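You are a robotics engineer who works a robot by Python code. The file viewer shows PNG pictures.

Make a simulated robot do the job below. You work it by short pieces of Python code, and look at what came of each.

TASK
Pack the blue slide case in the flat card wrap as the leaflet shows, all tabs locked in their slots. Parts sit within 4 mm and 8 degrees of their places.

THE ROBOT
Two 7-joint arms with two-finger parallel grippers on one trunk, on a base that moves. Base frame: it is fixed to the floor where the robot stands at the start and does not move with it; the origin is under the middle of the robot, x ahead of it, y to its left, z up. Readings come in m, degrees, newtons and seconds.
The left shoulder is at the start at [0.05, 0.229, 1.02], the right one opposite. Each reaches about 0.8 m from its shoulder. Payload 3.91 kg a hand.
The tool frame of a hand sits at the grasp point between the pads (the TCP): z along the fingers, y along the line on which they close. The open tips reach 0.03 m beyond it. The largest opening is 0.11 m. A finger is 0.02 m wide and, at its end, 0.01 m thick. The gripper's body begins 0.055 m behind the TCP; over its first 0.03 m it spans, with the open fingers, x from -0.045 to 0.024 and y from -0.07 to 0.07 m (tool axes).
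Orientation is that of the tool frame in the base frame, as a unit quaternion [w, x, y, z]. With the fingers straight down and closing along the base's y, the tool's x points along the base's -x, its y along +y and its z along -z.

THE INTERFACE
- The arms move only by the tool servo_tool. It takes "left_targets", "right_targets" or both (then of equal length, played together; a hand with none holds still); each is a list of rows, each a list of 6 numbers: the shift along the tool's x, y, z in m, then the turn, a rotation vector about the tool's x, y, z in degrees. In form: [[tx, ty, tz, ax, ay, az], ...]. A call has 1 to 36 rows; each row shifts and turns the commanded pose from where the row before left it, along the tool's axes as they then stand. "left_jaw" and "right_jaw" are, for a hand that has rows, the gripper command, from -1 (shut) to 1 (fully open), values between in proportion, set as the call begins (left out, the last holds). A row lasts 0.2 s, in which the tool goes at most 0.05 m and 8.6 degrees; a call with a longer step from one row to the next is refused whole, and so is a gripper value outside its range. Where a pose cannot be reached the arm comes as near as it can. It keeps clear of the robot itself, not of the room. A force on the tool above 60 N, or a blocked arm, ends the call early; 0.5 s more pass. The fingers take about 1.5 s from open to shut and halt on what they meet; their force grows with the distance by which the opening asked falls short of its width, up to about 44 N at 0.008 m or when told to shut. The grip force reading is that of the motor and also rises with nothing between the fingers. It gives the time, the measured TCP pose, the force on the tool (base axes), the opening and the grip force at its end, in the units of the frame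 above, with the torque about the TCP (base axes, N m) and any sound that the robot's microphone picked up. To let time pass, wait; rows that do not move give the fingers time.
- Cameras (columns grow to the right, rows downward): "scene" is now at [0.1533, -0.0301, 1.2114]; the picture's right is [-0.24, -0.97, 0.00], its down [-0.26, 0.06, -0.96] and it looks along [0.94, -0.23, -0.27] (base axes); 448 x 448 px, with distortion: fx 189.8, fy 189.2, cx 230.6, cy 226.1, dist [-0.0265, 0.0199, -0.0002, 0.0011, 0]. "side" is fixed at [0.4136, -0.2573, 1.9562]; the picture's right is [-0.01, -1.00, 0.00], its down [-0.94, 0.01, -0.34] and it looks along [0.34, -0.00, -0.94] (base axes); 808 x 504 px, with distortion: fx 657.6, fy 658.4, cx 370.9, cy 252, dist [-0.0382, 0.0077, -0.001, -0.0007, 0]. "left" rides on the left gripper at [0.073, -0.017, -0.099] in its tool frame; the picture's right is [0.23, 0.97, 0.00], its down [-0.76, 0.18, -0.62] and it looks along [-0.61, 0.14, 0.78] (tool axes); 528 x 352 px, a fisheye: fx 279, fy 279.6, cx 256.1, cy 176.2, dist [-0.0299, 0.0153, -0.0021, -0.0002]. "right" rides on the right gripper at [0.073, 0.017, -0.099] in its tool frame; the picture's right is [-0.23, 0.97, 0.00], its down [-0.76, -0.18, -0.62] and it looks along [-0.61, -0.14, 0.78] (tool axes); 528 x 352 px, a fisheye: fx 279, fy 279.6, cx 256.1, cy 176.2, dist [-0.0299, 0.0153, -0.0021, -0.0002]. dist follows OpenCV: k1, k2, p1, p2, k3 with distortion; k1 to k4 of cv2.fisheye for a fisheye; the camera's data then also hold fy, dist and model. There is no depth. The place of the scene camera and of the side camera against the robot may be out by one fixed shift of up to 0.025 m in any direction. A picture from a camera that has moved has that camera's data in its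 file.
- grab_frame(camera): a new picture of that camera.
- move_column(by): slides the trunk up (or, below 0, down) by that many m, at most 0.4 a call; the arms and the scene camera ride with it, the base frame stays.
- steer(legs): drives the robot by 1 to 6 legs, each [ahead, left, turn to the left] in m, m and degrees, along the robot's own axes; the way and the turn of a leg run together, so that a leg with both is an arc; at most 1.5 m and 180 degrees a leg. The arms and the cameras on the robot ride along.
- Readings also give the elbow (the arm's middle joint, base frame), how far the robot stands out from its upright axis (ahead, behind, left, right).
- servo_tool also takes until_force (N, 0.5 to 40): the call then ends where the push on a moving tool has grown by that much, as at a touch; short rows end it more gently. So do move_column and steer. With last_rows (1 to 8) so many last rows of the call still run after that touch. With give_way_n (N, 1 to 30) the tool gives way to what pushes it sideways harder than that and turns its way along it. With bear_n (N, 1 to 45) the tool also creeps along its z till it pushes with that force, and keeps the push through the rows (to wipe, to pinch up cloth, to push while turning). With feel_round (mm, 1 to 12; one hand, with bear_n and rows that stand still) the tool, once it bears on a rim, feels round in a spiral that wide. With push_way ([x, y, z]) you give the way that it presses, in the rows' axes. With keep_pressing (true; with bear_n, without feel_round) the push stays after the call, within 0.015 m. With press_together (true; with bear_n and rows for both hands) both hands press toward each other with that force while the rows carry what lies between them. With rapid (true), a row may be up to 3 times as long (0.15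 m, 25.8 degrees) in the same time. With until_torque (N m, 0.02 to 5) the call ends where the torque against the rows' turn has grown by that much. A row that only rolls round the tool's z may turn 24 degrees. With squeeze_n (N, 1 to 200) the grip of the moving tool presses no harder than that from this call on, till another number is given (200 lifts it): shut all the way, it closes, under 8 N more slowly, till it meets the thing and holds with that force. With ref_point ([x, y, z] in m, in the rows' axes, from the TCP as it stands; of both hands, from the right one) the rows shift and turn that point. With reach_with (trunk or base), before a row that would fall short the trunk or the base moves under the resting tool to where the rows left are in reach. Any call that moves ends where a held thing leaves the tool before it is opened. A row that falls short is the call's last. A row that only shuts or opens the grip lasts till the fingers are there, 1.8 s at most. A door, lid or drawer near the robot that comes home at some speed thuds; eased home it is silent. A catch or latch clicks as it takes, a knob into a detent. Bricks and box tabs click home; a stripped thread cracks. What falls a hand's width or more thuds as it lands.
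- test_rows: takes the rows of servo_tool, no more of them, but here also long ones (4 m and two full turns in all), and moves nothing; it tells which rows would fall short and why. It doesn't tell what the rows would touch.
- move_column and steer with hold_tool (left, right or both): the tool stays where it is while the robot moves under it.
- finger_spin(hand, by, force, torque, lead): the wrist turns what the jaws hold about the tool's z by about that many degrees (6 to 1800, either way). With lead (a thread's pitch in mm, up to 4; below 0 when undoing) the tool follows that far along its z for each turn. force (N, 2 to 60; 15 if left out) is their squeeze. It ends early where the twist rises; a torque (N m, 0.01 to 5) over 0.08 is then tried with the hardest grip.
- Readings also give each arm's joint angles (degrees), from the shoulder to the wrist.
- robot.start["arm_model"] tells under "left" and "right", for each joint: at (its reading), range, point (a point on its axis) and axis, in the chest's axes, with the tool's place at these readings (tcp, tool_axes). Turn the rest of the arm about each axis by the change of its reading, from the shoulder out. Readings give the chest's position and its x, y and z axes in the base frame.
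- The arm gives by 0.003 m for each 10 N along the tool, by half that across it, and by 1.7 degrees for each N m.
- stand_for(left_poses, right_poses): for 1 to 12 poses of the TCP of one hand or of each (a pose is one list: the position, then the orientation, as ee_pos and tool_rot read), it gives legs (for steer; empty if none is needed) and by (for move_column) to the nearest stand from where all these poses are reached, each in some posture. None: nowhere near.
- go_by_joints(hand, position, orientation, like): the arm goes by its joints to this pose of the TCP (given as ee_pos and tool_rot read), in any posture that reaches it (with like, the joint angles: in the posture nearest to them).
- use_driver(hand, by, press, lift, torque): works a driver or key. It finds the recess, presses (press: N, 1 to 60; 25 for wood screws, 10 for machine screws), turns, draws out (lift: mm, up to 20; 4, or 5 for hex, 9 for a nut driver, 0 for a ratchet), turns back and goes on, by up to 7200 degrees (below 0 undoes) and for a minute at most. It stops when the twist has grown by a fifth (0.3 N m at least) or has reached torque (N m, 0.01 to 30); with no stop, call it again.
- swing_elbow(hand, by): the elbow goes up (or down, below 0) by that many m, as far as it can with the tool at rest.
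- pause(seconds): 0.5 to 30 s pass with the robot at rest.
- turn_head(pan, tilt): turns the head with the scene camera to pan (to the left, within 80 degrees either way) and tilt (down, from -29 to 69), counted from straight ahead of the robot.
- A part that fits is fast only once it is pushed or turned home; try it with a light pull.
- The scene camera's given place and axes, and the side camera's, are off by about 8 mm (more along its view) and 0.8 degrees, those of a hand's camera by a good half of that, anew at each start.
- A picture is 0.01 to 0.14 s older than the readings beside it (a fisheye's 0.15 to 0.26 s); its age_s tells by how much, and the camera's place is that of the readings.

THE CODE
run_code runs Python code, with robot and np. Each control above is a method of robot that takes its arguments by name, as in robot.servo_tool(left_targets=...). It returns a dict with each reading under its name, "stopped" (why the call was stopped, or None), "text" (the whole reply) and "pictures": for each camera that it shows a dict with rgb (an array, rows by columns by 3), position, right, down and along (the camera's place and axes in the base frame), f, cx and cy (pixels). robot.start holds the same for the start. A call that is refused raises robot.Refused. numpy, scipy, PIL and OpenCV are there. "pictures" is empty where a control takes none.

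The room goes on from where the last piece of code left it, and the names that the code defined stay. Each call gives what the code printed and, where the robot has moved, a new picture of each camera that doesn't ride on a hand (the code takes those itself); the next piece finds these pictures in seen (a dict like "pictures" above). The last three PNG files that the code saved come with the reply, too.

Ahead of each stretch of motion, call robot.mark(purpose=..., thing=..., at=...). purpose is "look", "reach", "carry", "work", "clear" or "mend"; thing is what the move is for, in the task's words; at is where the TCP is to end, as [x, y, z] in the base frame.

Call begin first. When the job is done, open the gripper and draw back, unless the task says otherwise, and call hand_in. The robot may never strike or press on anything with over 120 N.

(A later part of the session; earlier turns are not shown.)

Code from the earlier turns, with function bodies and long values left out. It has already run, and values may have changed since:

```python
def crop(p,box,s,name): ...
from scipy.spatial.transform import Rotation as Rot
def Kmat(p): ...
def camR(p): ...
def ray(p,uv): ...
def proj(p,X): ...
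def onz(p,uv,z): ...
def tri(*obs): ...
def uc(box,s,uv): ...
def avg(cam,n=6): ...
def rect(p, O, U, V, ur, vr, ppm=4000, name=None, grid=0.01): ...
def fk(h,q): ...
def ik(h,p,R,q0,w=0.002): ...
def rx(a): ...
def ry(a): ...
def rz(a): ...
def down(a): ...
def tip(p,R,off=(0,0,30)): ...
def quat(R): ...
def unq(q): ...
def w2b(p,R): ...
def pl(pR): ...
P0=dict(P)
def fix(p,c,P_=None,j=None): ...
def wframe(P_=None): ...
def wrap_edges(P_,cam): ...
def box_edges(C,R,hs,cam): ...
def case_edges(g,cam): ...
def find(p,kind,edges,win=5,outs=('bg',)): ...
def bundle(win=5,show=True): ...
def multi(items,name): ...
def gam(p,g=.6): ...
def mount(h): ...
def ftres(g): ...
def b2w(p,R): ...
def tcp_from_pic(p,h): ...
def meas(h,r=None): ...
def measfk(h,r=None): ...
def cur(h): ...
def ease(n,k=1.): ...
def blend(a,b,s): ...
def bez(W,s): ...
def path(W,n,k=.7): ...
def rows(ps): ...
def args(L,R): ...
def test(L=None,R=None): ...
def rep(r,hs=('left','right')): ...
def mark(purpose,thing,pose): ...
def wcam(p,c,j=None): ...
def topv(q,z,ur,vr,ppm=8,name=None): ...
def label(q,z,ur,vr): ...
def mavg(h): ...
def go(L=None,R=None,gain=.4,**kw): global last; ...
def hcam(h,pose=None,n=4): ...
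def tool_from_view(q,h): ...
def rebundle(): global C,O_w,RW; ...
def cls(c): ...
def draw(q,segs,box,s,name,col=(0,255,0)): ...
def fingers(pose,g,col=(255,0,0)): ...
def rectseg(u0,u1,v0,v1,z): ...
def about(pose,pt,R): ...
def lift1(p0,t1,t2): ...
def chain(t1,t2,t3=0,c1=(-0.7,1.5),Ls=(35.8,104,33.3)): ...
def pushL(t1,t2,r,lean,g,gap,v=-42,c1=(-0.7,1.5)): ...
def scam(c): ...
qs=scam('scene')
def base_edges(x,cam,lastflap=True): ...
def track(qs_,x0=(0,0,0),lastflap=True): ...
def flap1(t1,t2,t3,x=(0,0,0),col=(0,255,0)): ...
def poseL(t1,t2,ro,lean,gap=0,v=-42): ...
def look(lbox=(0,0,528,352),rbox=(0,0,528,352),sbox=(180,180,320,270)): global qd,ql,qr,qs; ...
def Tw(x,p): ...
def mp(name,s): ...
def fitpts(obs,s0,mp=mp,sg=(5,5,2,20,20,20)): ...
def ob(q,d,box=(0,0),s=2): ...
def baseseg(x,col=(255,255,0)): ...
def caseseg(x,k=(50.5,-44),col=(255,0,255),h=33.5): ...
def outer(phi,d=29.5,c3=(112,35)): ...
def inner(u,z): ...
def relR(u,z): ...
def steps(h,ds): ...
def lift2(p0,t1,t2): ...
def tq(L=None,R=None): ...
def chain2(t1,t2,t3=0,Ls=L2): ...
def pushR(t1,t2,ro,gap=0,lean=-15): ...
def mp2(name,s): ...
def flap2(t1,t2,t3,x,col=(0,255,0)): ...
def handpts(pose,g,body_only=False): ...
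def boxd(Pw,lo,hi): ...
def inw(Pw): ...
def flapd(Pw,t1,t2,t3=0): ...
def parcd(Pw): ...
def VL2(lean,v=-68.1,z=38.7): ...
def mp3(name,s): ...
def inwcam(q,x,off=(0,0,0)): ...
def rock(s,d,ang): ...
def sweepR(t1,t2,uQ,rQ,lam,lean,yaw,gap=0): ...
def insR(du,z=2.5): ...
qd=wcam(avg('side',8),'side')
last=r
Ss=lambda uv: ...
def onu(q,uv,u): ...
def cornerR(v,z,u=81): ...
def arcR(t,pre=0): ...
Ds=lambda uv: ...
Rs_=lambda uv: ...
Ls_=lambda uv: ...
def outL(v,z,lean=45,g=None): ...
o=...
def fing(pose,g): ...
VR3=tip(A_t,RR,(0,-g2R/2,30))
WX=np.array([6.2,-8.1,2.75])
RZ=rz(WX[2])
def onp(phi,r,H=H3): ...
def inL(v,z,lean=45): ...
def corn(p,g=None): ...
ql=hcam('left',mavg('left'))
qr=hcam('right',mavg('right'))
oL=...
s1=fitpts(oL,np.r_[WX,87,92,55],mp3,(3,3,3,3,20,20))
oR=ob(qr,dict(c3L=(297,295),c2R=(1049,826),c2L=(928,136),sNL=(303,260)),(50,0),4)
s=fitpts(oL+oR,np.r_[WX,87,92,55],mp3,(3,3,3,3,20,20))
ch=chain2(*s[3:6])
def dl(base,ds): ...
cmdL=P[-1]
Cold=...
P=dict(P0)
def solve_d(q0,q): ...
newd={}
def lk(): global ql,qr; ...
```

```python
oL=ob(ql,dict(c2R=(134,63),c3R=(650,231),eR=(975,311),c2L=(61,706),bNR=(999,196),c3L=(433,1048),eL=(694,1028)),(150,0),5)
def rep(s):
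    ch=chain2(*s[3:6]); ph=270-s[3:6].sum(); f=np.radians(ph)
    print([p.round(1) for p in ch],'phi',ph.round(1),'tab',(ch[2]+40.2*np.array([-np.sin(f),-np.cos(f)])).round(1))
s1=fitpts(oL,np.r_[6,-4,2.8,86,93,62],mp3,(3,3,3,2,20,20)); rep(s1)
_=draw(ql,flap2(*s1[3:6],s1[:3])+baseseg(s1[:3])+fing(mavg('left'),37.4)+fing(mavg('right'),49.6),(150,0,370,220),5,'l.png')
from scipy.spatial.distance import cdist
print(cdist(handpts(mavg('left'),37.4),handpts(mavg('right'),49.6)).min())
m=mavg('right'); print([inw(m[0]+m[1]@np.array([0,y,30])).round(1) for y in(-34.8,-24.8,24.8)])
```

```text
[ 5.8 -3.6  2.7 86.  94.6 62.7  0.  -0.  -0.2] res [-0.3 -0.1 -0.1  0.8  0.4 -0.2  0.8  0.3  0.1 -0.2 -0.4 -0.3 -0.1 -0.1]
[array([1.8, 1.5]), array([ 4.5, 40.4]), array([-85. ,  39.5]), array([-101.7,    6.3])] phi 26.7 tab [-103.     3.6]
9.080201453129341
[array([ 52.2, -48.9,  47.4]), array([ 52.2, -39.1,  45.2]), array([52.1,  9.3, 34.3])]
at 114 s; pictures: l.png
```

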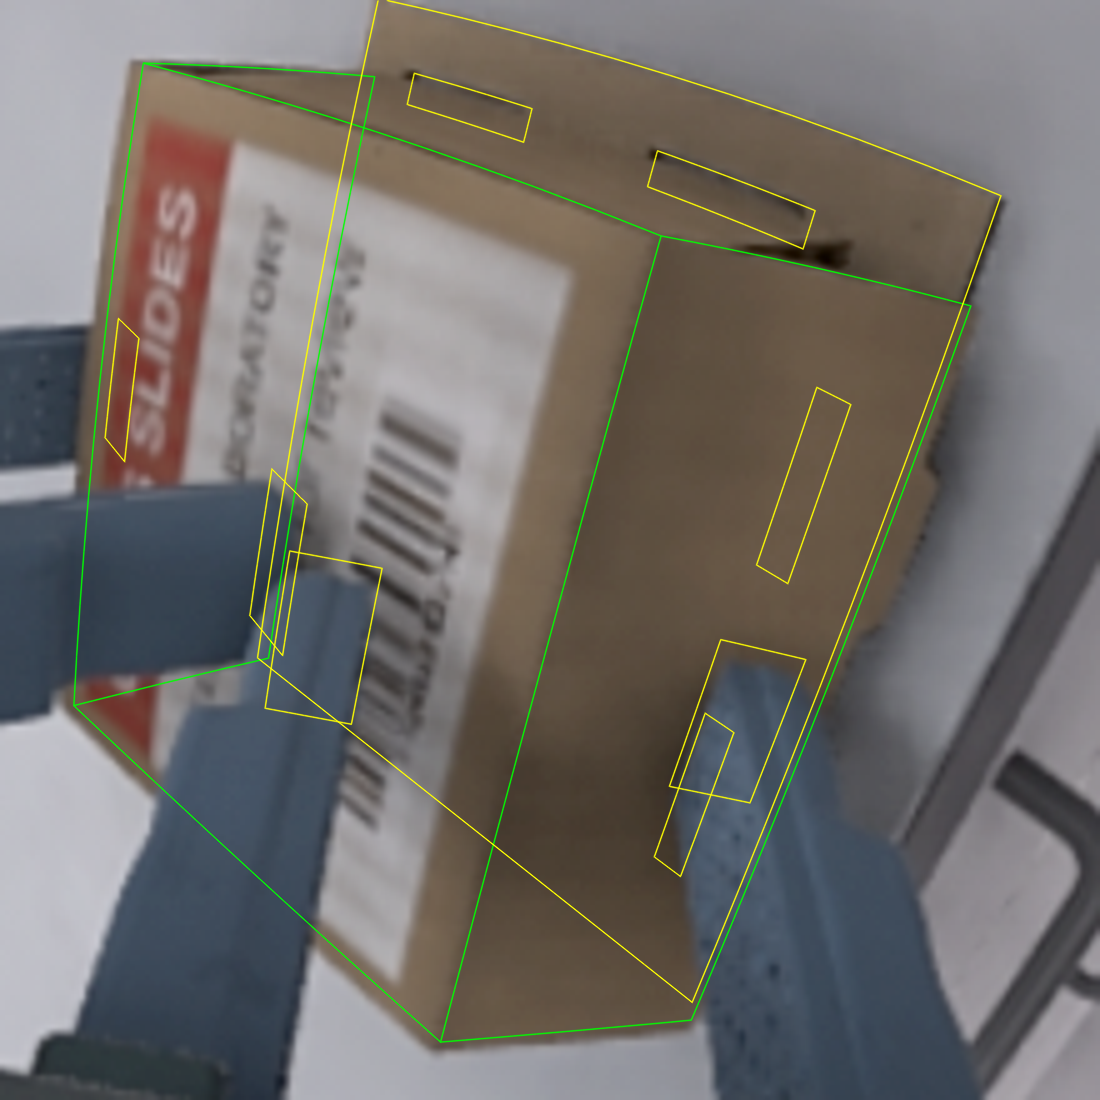

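```python
gL=33.
PP=dl(cmdL,[(0.2,1.6),(1.0,2.8),(2.1,2.8),(3.0,2.0),(3.6,1.0)])
mark('work','end panel of the FOLD LAST flap',PP[-1])
go(L=PP,gain=0,left_jaw=2*gL/110-1); cmdL=PP[-1]
print(corn(mavg('left')))
lk()
```

```text
t 115.2 stopped None
  left tcp [  61.7 -101.3   57.9] err [-0.2 -4.3  0.2 -0.8 -0.2 -0.6] F [ 0.61 -9.03  0.5 ] T [-0.32 -0.01  0.04] gap 0.034 grip 3.6 q [96.8, -5.0, -120.5, 114.5, -133.8, 86.4, 42.9]
  right tcp [ 59.4 -13.5  69.2] err None F [-1.28  7.69 -0.5 ] T [ 0.29 -0.01 -0.04] gap 0.0493 grip 4.5 q [90.1, 15.0, -103.2, 77.4, -76.1, 83.7, -31.9]
{'Co': array([-93.9,  18. ]), 'Ci': array([-86.7,  24.9]), 'Ui': array([-63.1,  47.9]), 'Uo': array([-55.9,  54.9])}
at 115 s; pictures: scene, side, l.png, r.png
```

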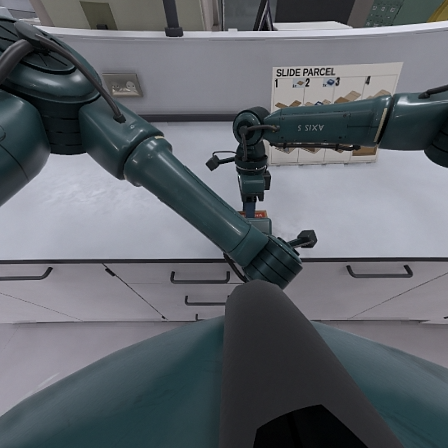

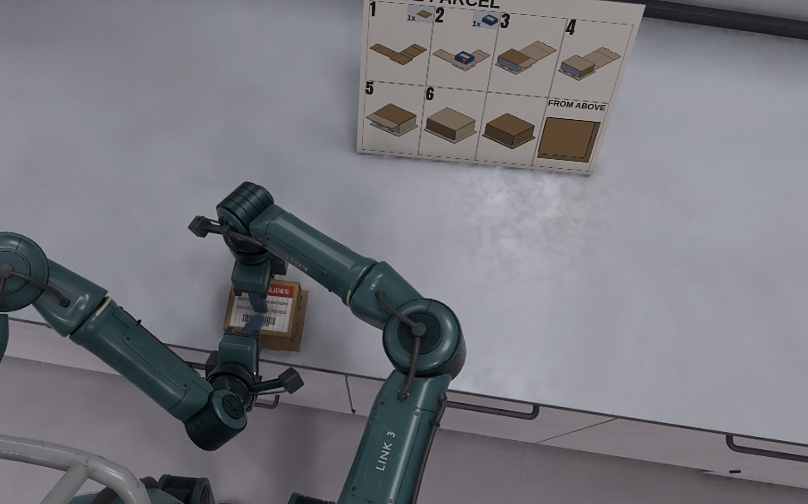

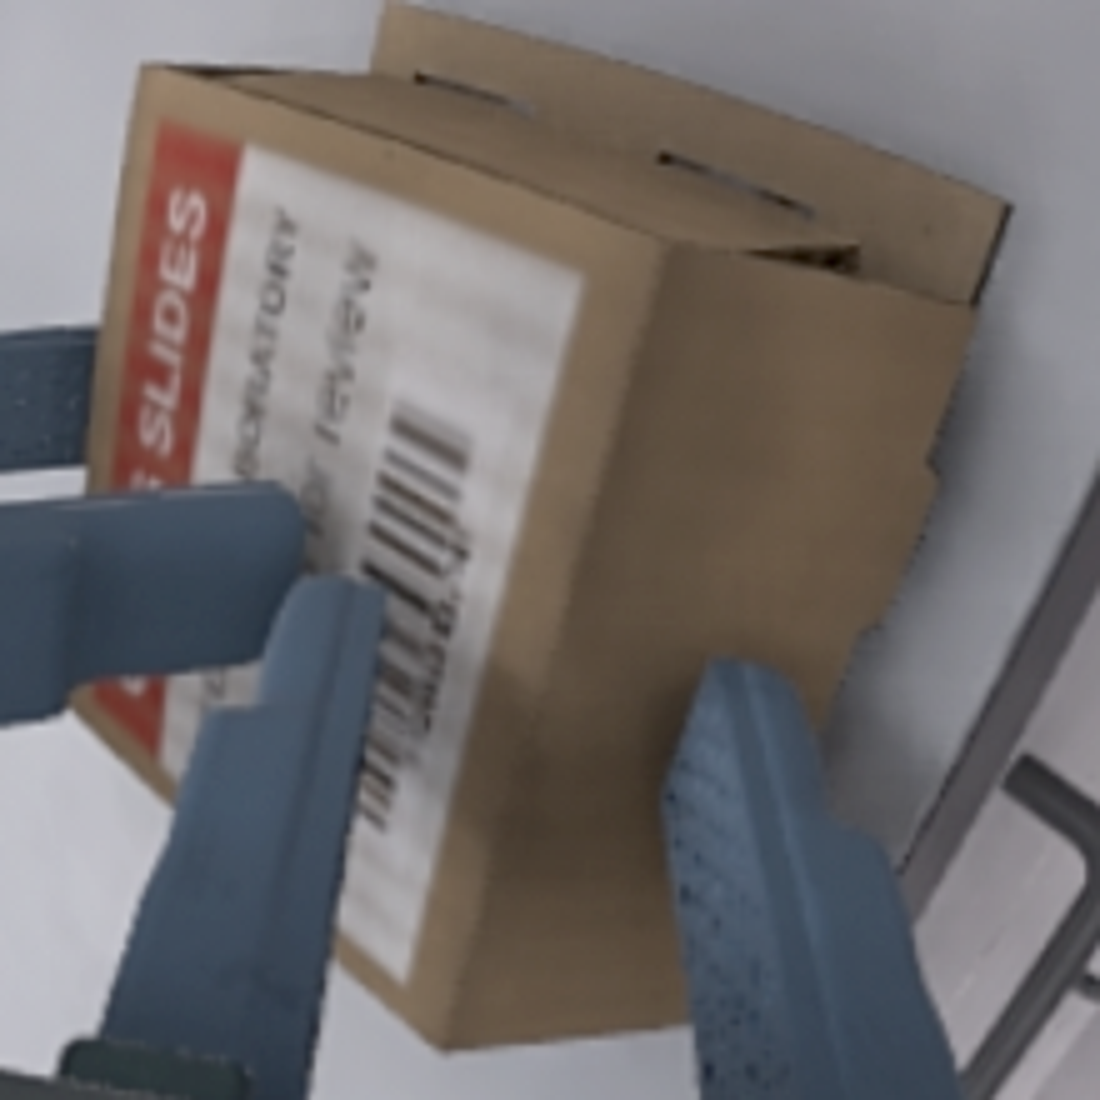

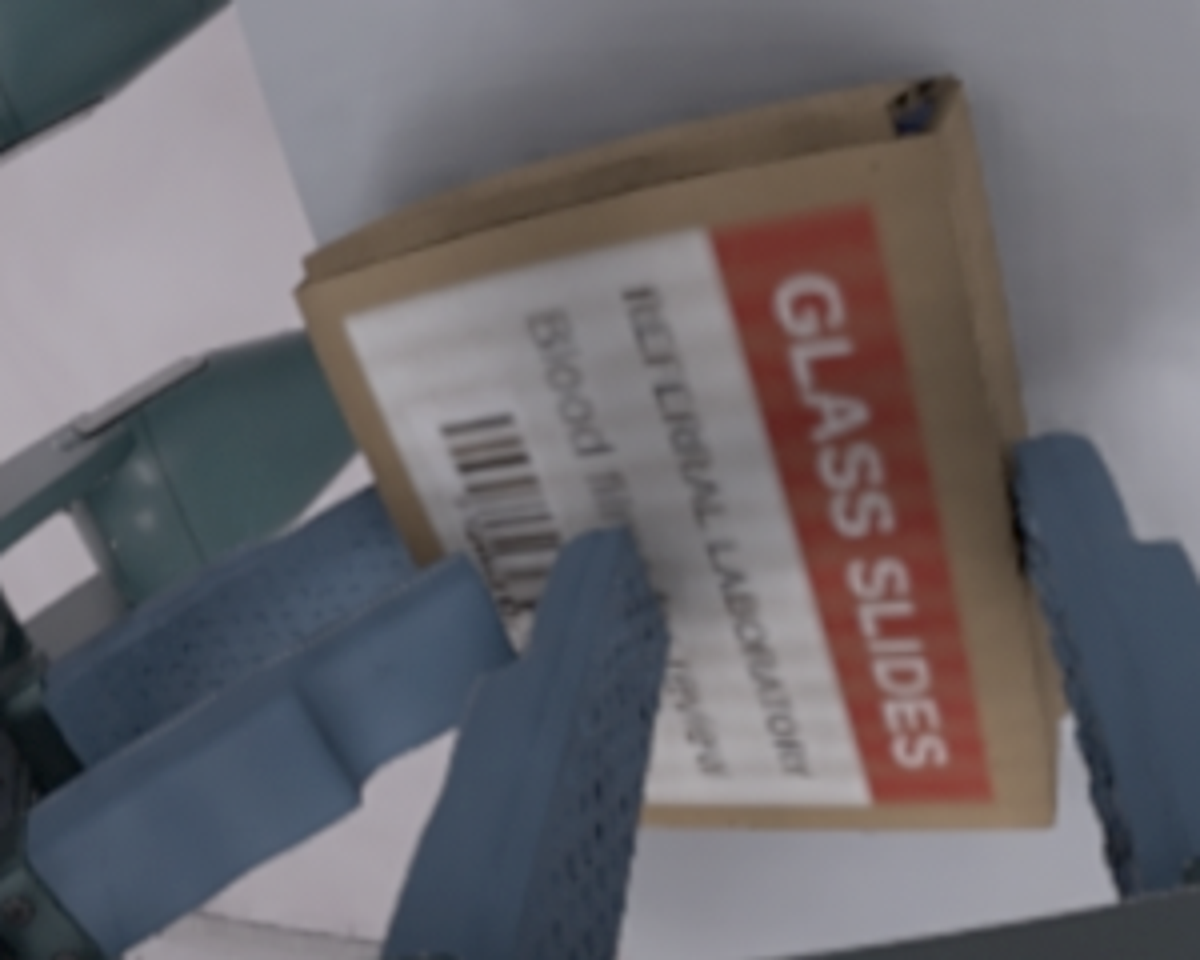

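```python
oL=ob(ql,dict(c2R=(142,65),c3R=(662,236),eR=(977,308),c2L=(70,710),bNR=(1006,201),c3L=(444,1049),eL=(694,1022)),(150,0),5)
s1=fitpts(oL,np.r_[6,-3,2.8,86,93,66],mp3,(3,3,3,2,20,20)); rep(s1)
_=draw(ql,[],(290,20,370,140),9,'l.png')
qd=scam('side'); _=draw(qd,[],(210,270,320,380),9,'sd.png')
print(last['text'])
```

```text
[ 5.8 -2.1  2.5 86.2 94.4 65.4  0.  -0.1 -0.4] res [-0.2  0.  -0.   0.6 -0.   0.1  0.4  0.   0.2 -0.4 -0.7 -0.1  0.6 -0.3]
[array([1.8, 1.5]), array([ 4.4, 40.4]), array([-85.1,  39.4]), array([-100.2,    5.4])] phi 23.9 tab [-101.4    2.6]
clock: 115.2
left_ee_pos: [0.6315, -0.0849, 0.9575]
left_tool_rot: [0.246, -0.608, 0.699, -0.285]
left_ft_force: [-9.0, 1.0, 0.5]
left_torque: [0.05, 0.32, 0.04]
left_finger_gap: 0.034
left_grasp_force: 3.6
left_joint angles: [96.8, -5.0, -120.5, 114.5, -133.8, 86.4, 42.9]
left_elbow: [0.6487, 0.1471, 1.2501]
right_ee_pos: [0.7181, -0.0988, 0.9686]
right_tool_rot: [-0.083, 0.747, 0.656, -0.072]
right_ft_force: [7.8, -0.1, -0.5]
right_torque: [-0.06, -0.28, -0.04]
right_finger_gap: 0.0493
right_grasp_force: 4.5
right_joint angles: [90.1, 15.0, -103.2, 77.4, -76.1, 83.7, -31.9]
right_elbow: [0.5679, -0.3229, 1.2188]
left joints allow a turn about the tool's z of: [110.0, -160.0]
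trunk travel left (down, up): [-0.444, 0.059]
robot x, y, heading: [0.2705, 0.0194, -9.9]
stands out: [0.562, 0.295, 0.295, 0.358]
chest position: [0.2658, 0.022, 1.225]
chest axes: [[0.9861, -0.1664, 0.0], [0.1664, 0.9861, 0.0], [0.0, 0.0, 1.0]]
head pan, tilt: [0.0, 52.0]
at 115 s; pictures: l.png, sd.png
```

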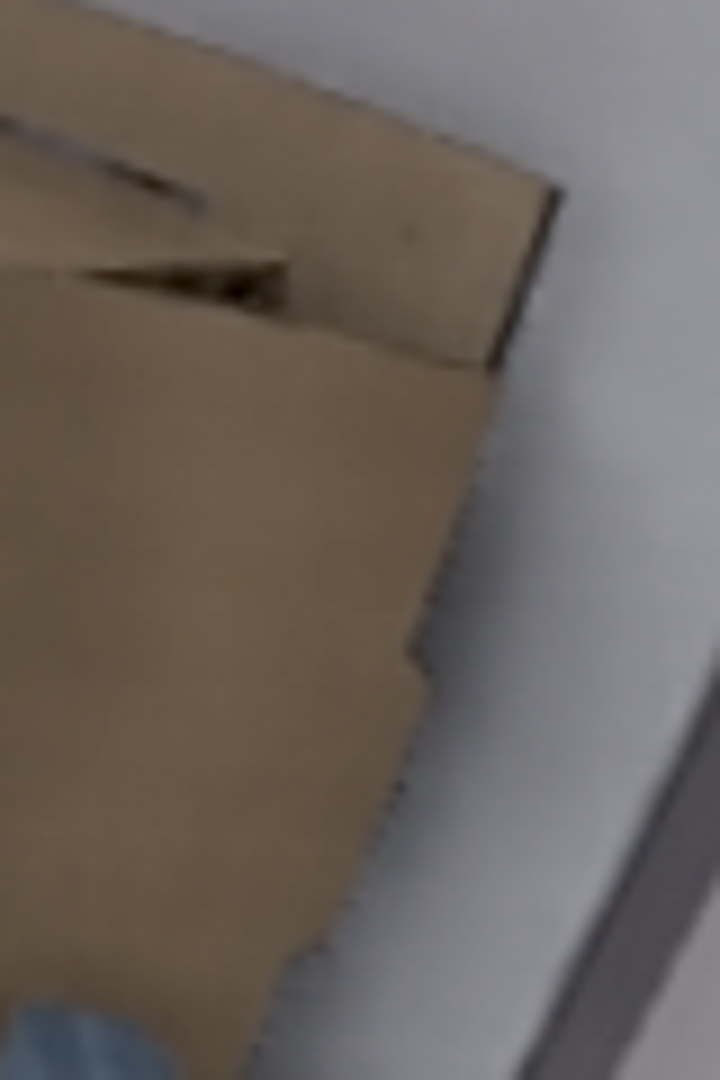

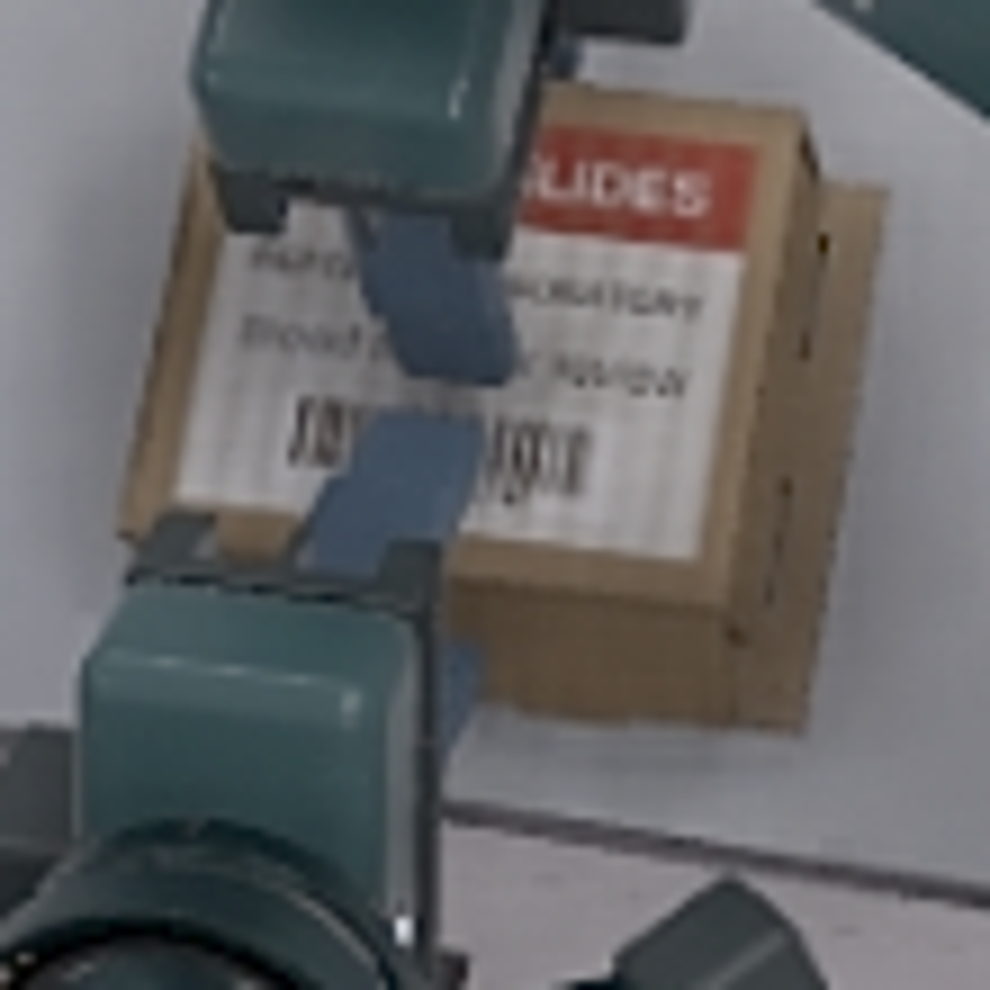

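```python
PP=dl(cmdL,[(1.0,0.5),(2.0,1.3),(3.0,2.1),(3.5,2.5),(3.5,2.5),(3.5,2.5)])
mark('work','end panel of the FOLD LAST flap',PP[-1])
go(L=PP,gain=0); cmdL=PP[-1]
print(corn(mavg('left')))
lk()
```

```text
t 116.5 stopped None
  left tcp [ 62.  -98.5  58.2] err [ 0.3 -5.  -2.1 -1.2 -0.2 -0.4] F [  0.69 -12.17  -0.75] T [-0.4  -0.04  0.03] gap 0.0343 grip 4.6 q [96.9, -4.9, -120.3, 114.1, -133.3, 86.1, 42.4]
  right tcp [ 59.2 -12.1  69.7] err None F [-0.42 10.99  0.03] T [ 0.4   0.01 -0.01] gap 0.0497 grip 5.5 q [90.1, 15.1, -103.2, 77.4, -76.3, 83.5, -31.8]
  >> left_mean force: [-12.1, 1.48, -0.75]
  >> right_mean force: [10.89, -1.53, 0.03]
{'Co': array([-91.4,  18.2]), 'Ci': array([-84.1,  25.1]), 'Ui': array([-60.3,  47.9]), 'Uo': array([-53.1,  54.9])}
at 117 s; pictures: scene, side, l.png, r.png
```

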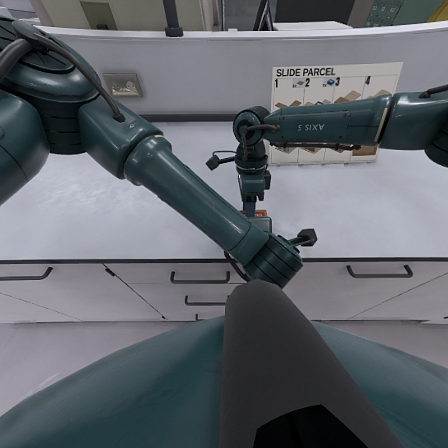

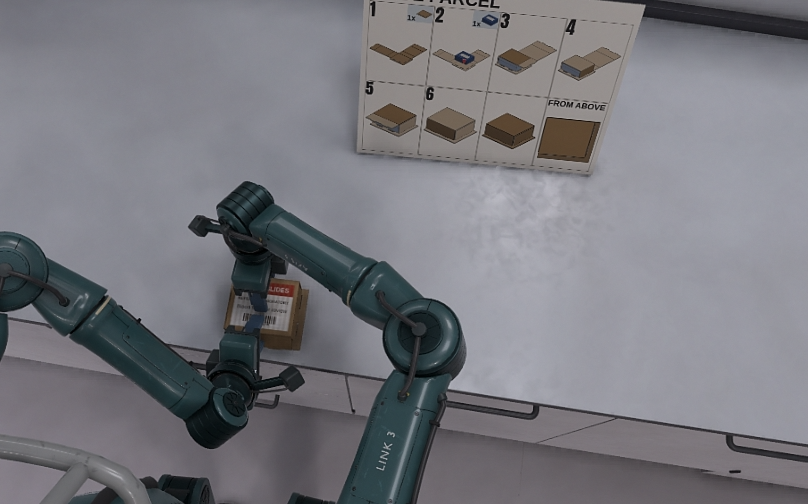

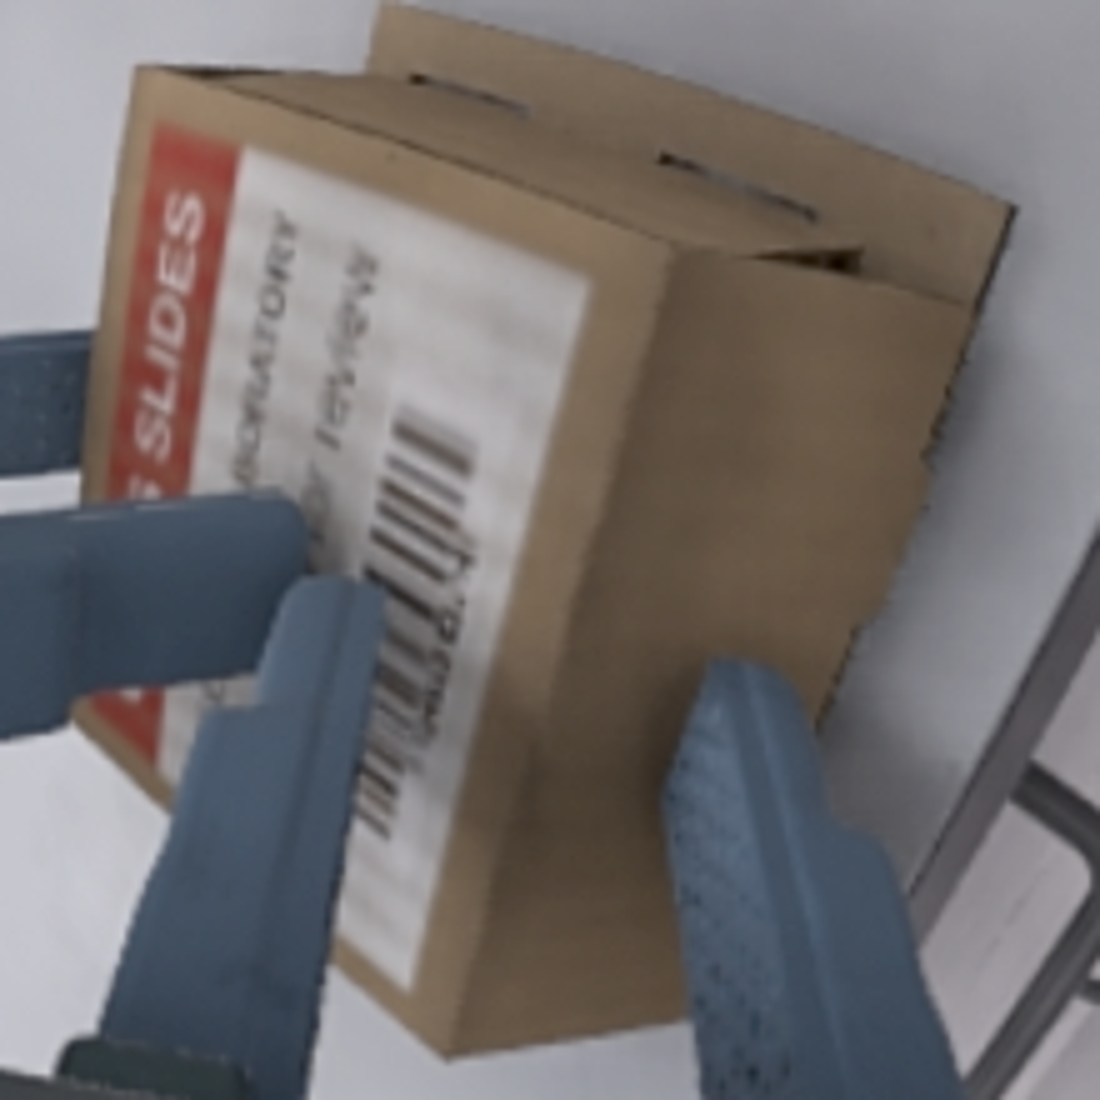

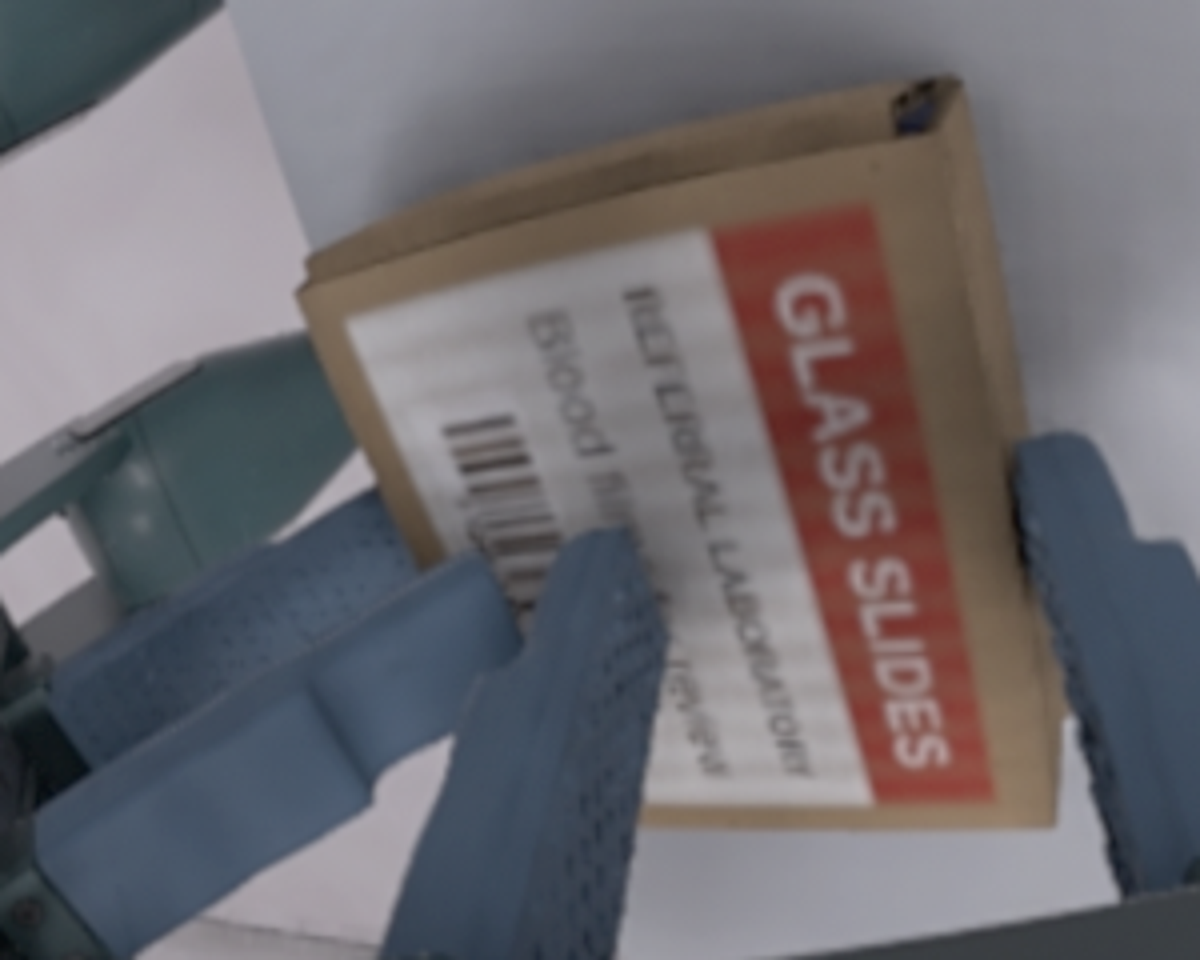

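```python
oL=ob(ql,dict(c2R=(138,67),c3R=(670,241),eR=(974,307),c2L=(67,718),bNR=(1011,203),c3L=(449,1056),eL=(691,1017)),(150,0),5)
s1=fitpts(oL,np.r_[6,-1,2.8,86,93,68],mp3,(3,3,3,2,20,20)); rep(s1)
def relc(s,g):
    m=mavg('left'); p=(m[0]+m[1]@np.array([0,g/2,30])-[s[0],s[1],0])@rz(s[2]); H=chain2(*s[3:6])[2]; f=np.radians(270-s[3:6].sum())
    print('Ci',p.round(1),'r',((p[1:]-H)@[-np.sin(f),-np.cos(f)]).round(1),'d',((p[1:]-H)@[-np.cos(f),np.sin(f)]).round(1))
relc(s1,34.3)
_=draw(ql,[],(290,20,370,140),9,'l.png')
for f_ in(cur,meas,measfk): print(f_('left')[0].round(1),f_('right')[0].round(1))
print(cmdL[0])
```

```text
[ 5.6 -0.8  2.8 86.4 94.6 68.   0.  -0.  -1.2] res [-0.1  0.1 -0.   0.7 -0.1 -0.1  0.5 -0.3  0.1 -0.2 -0.6 -0.   1.1 -0.2]
[array([1.8, 1.5]), array([ 4.3, 40.4]), array([-85.2,  38.9]), array([-98.6,   4.2])] phi 21.0 tab [-99.6   1.4]
Ci [ 51.6 -92.   24.6] r 15.7 d 1.2
[ 62.4 -98.8  57.6] [ 59.2 -13.3  69.5]
[ 61.8 -98.1  58. ] [ 58.9 -12.3  69.8]
[ 61.8 -98.7  58.8] [ 59.6 -10.8  69.7]
[ 61.6651 -93.5815  60.2761]
at 117 s; pictures: l.png
```

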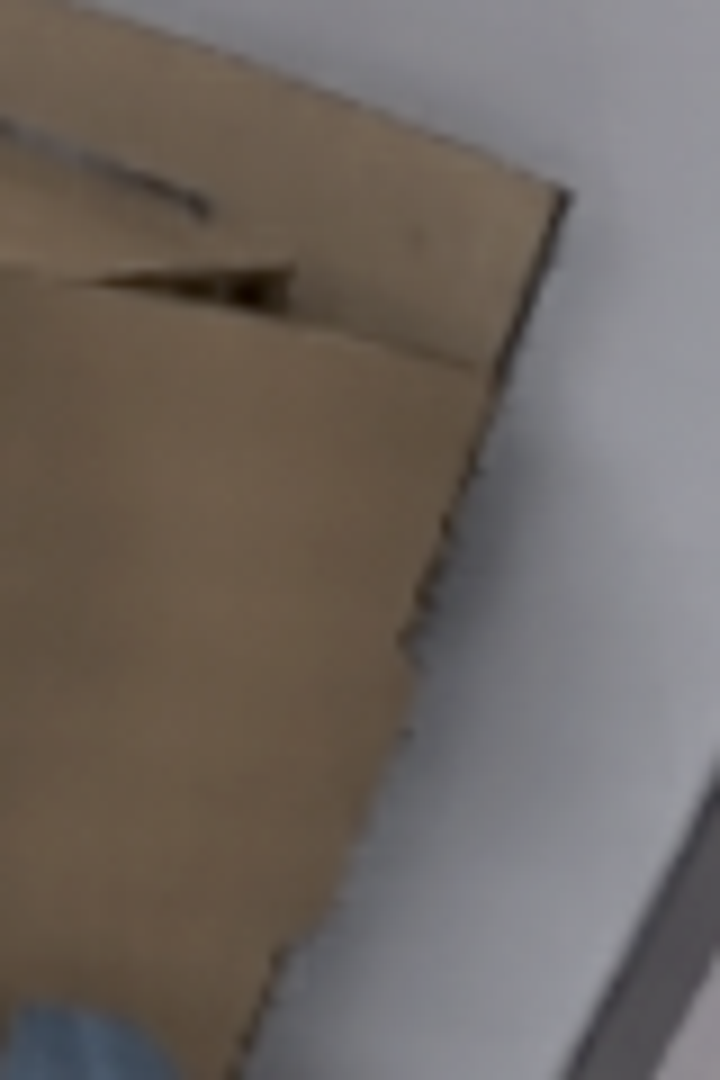

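```python
PP=dl(cmdL,[(0.3,0.8),(0.6,1.7),(0.9,2.5),(0.9,2.5),(0.9,2.5)])
mark('work','end panel of the FOLD LAST flap',PP[-1])
go(L=PP,gain=0); cmdL=PP[-1]
print(corn(mavg('left')))
lk()
```

```text
t 117.6 stopped None
  left tcp [ 62.2 -98.9  61.2] err [ 0.6 -6.2 -1.6 -1.3 -0.2 -0.5] F [  0.09 -12.16  -2.05] T [-0.45 -0.05  0.02] gap 0.0346 grip 5.1 q [97.3, -4.6, -119.8, 114.4, -132.9, 86.0, 42.0]
  right tcp [ 59.1 -11.6  70.2] err None F [-0.88 12.48  0.11] T [ 0.41  0.03 -0.03] gap 0.0498 grip 6.1 q [90.2, 15.1, -103.2, 77.5, -76.3, 83.5, -31.8]
  >> left_mean force: [-11.98, 2.07, -2.05]
  >> right_mean force: [12.44, -1.35, 0.11]
{'Co': array([-91.8,  21.2]), 'Ci': array([-84.6,  28.1]), 'Ui': array([-60.7,  50.9]), 'Uo': array([-53.5,  57.8])}
at 118 s; pictures: scene, side, l.png, r.png
```

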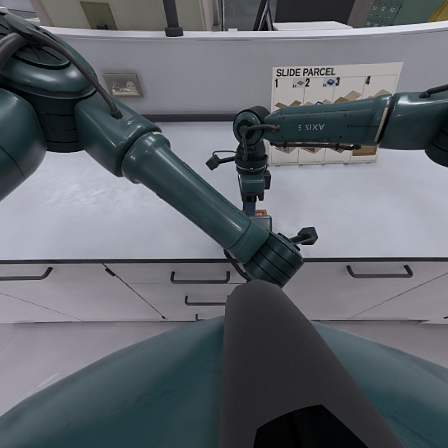

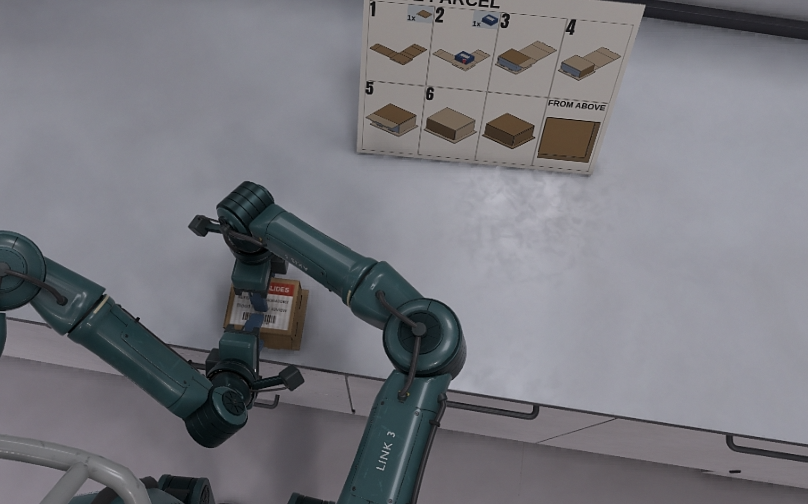

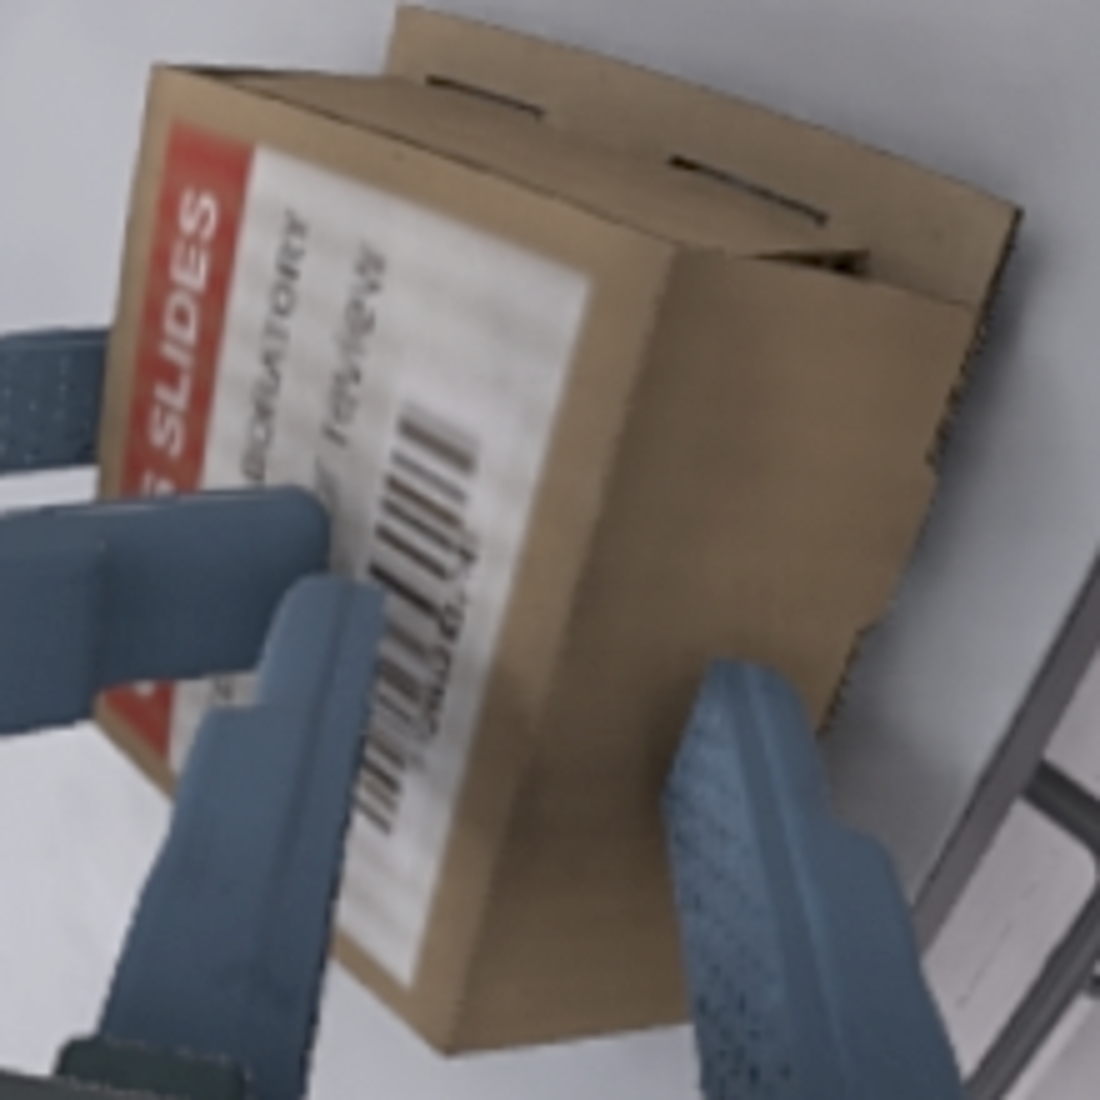

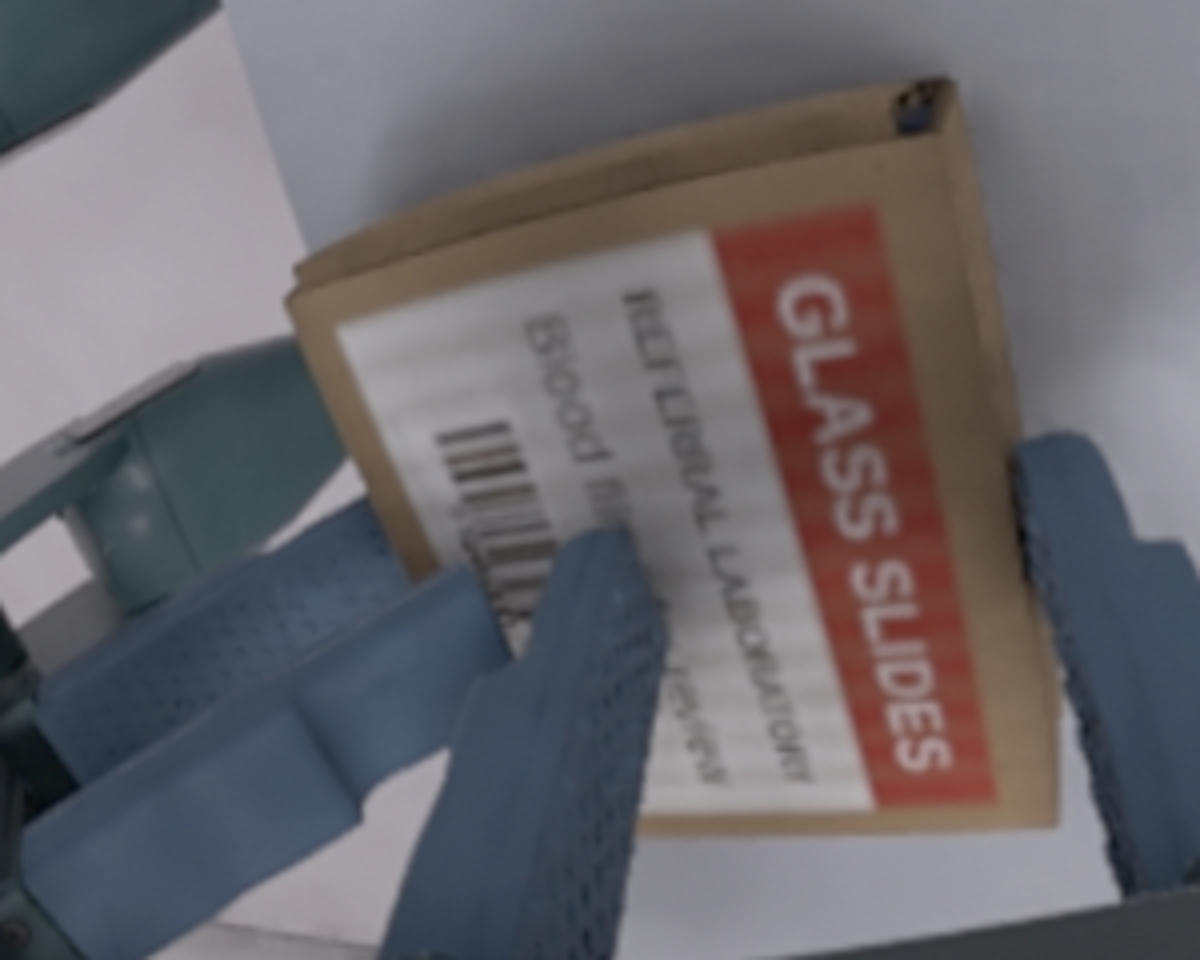

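```python
cmdR=VR3
PP=dl(cmdL,[(-1.2,0),(-2.6,0),(-3.8,0),(-4.6,0),(-5,0),(-5,0),(-5,0)])
PR=dl(cmdR,[(0,-1.5),(-0.2,-3.2),(-0.8,-4.3),(-1.6,-4.5),(-2.2,-4.5),(-2.2,-4.5),(-2.2,-4.5)])
mark('work','end panel of the FOLD LAST flap',PR[-1])
go(L=PP,R=PR,gain=0); cmdL=PP[-1]; cmdR=PR[-1]
print(corn(mavg('left')))
lk()
```

```text
t 119.1 stopped None
  left tcp [  62.8 -101.1   61.7] err [ 0.9 -3.4 -1.1 -0.9 -0.2 -0.3] F [ 0.34 -9.5  -0.55] T [-0.32 -0.03  0.01] gap 0.0341 grip 3.6 q [97.2, -5.0, -119.8, 114.6, -133.1, 86.8, 42.6]
  right tcp [ 59.5 -14.5  68.3] err [ 0.2  1.9  4.4  0.7  0.1 -0.2] F [-0.16 10.21  1.94] T [ 0.38 -0.03  0.03] gap 0.0493 grip 4.9 q [90.0, 15.4, -103.3, 78.3, -76.4, 83.2, -31.4]
  >> left_mean force: [-9.41, 1.35, -0.55]
  >> right_mean force: [10.08, -1.65, 1.94]
{'Co': array([-93.7,  21.7]), 'Ci': array([-86.6,  28.6]), 'Ui': array([-62.9,  51.6]), 'Uo': array([-55.7,  58.6])}
at 119 s; pictures: scene, side, l.png, r.png
```

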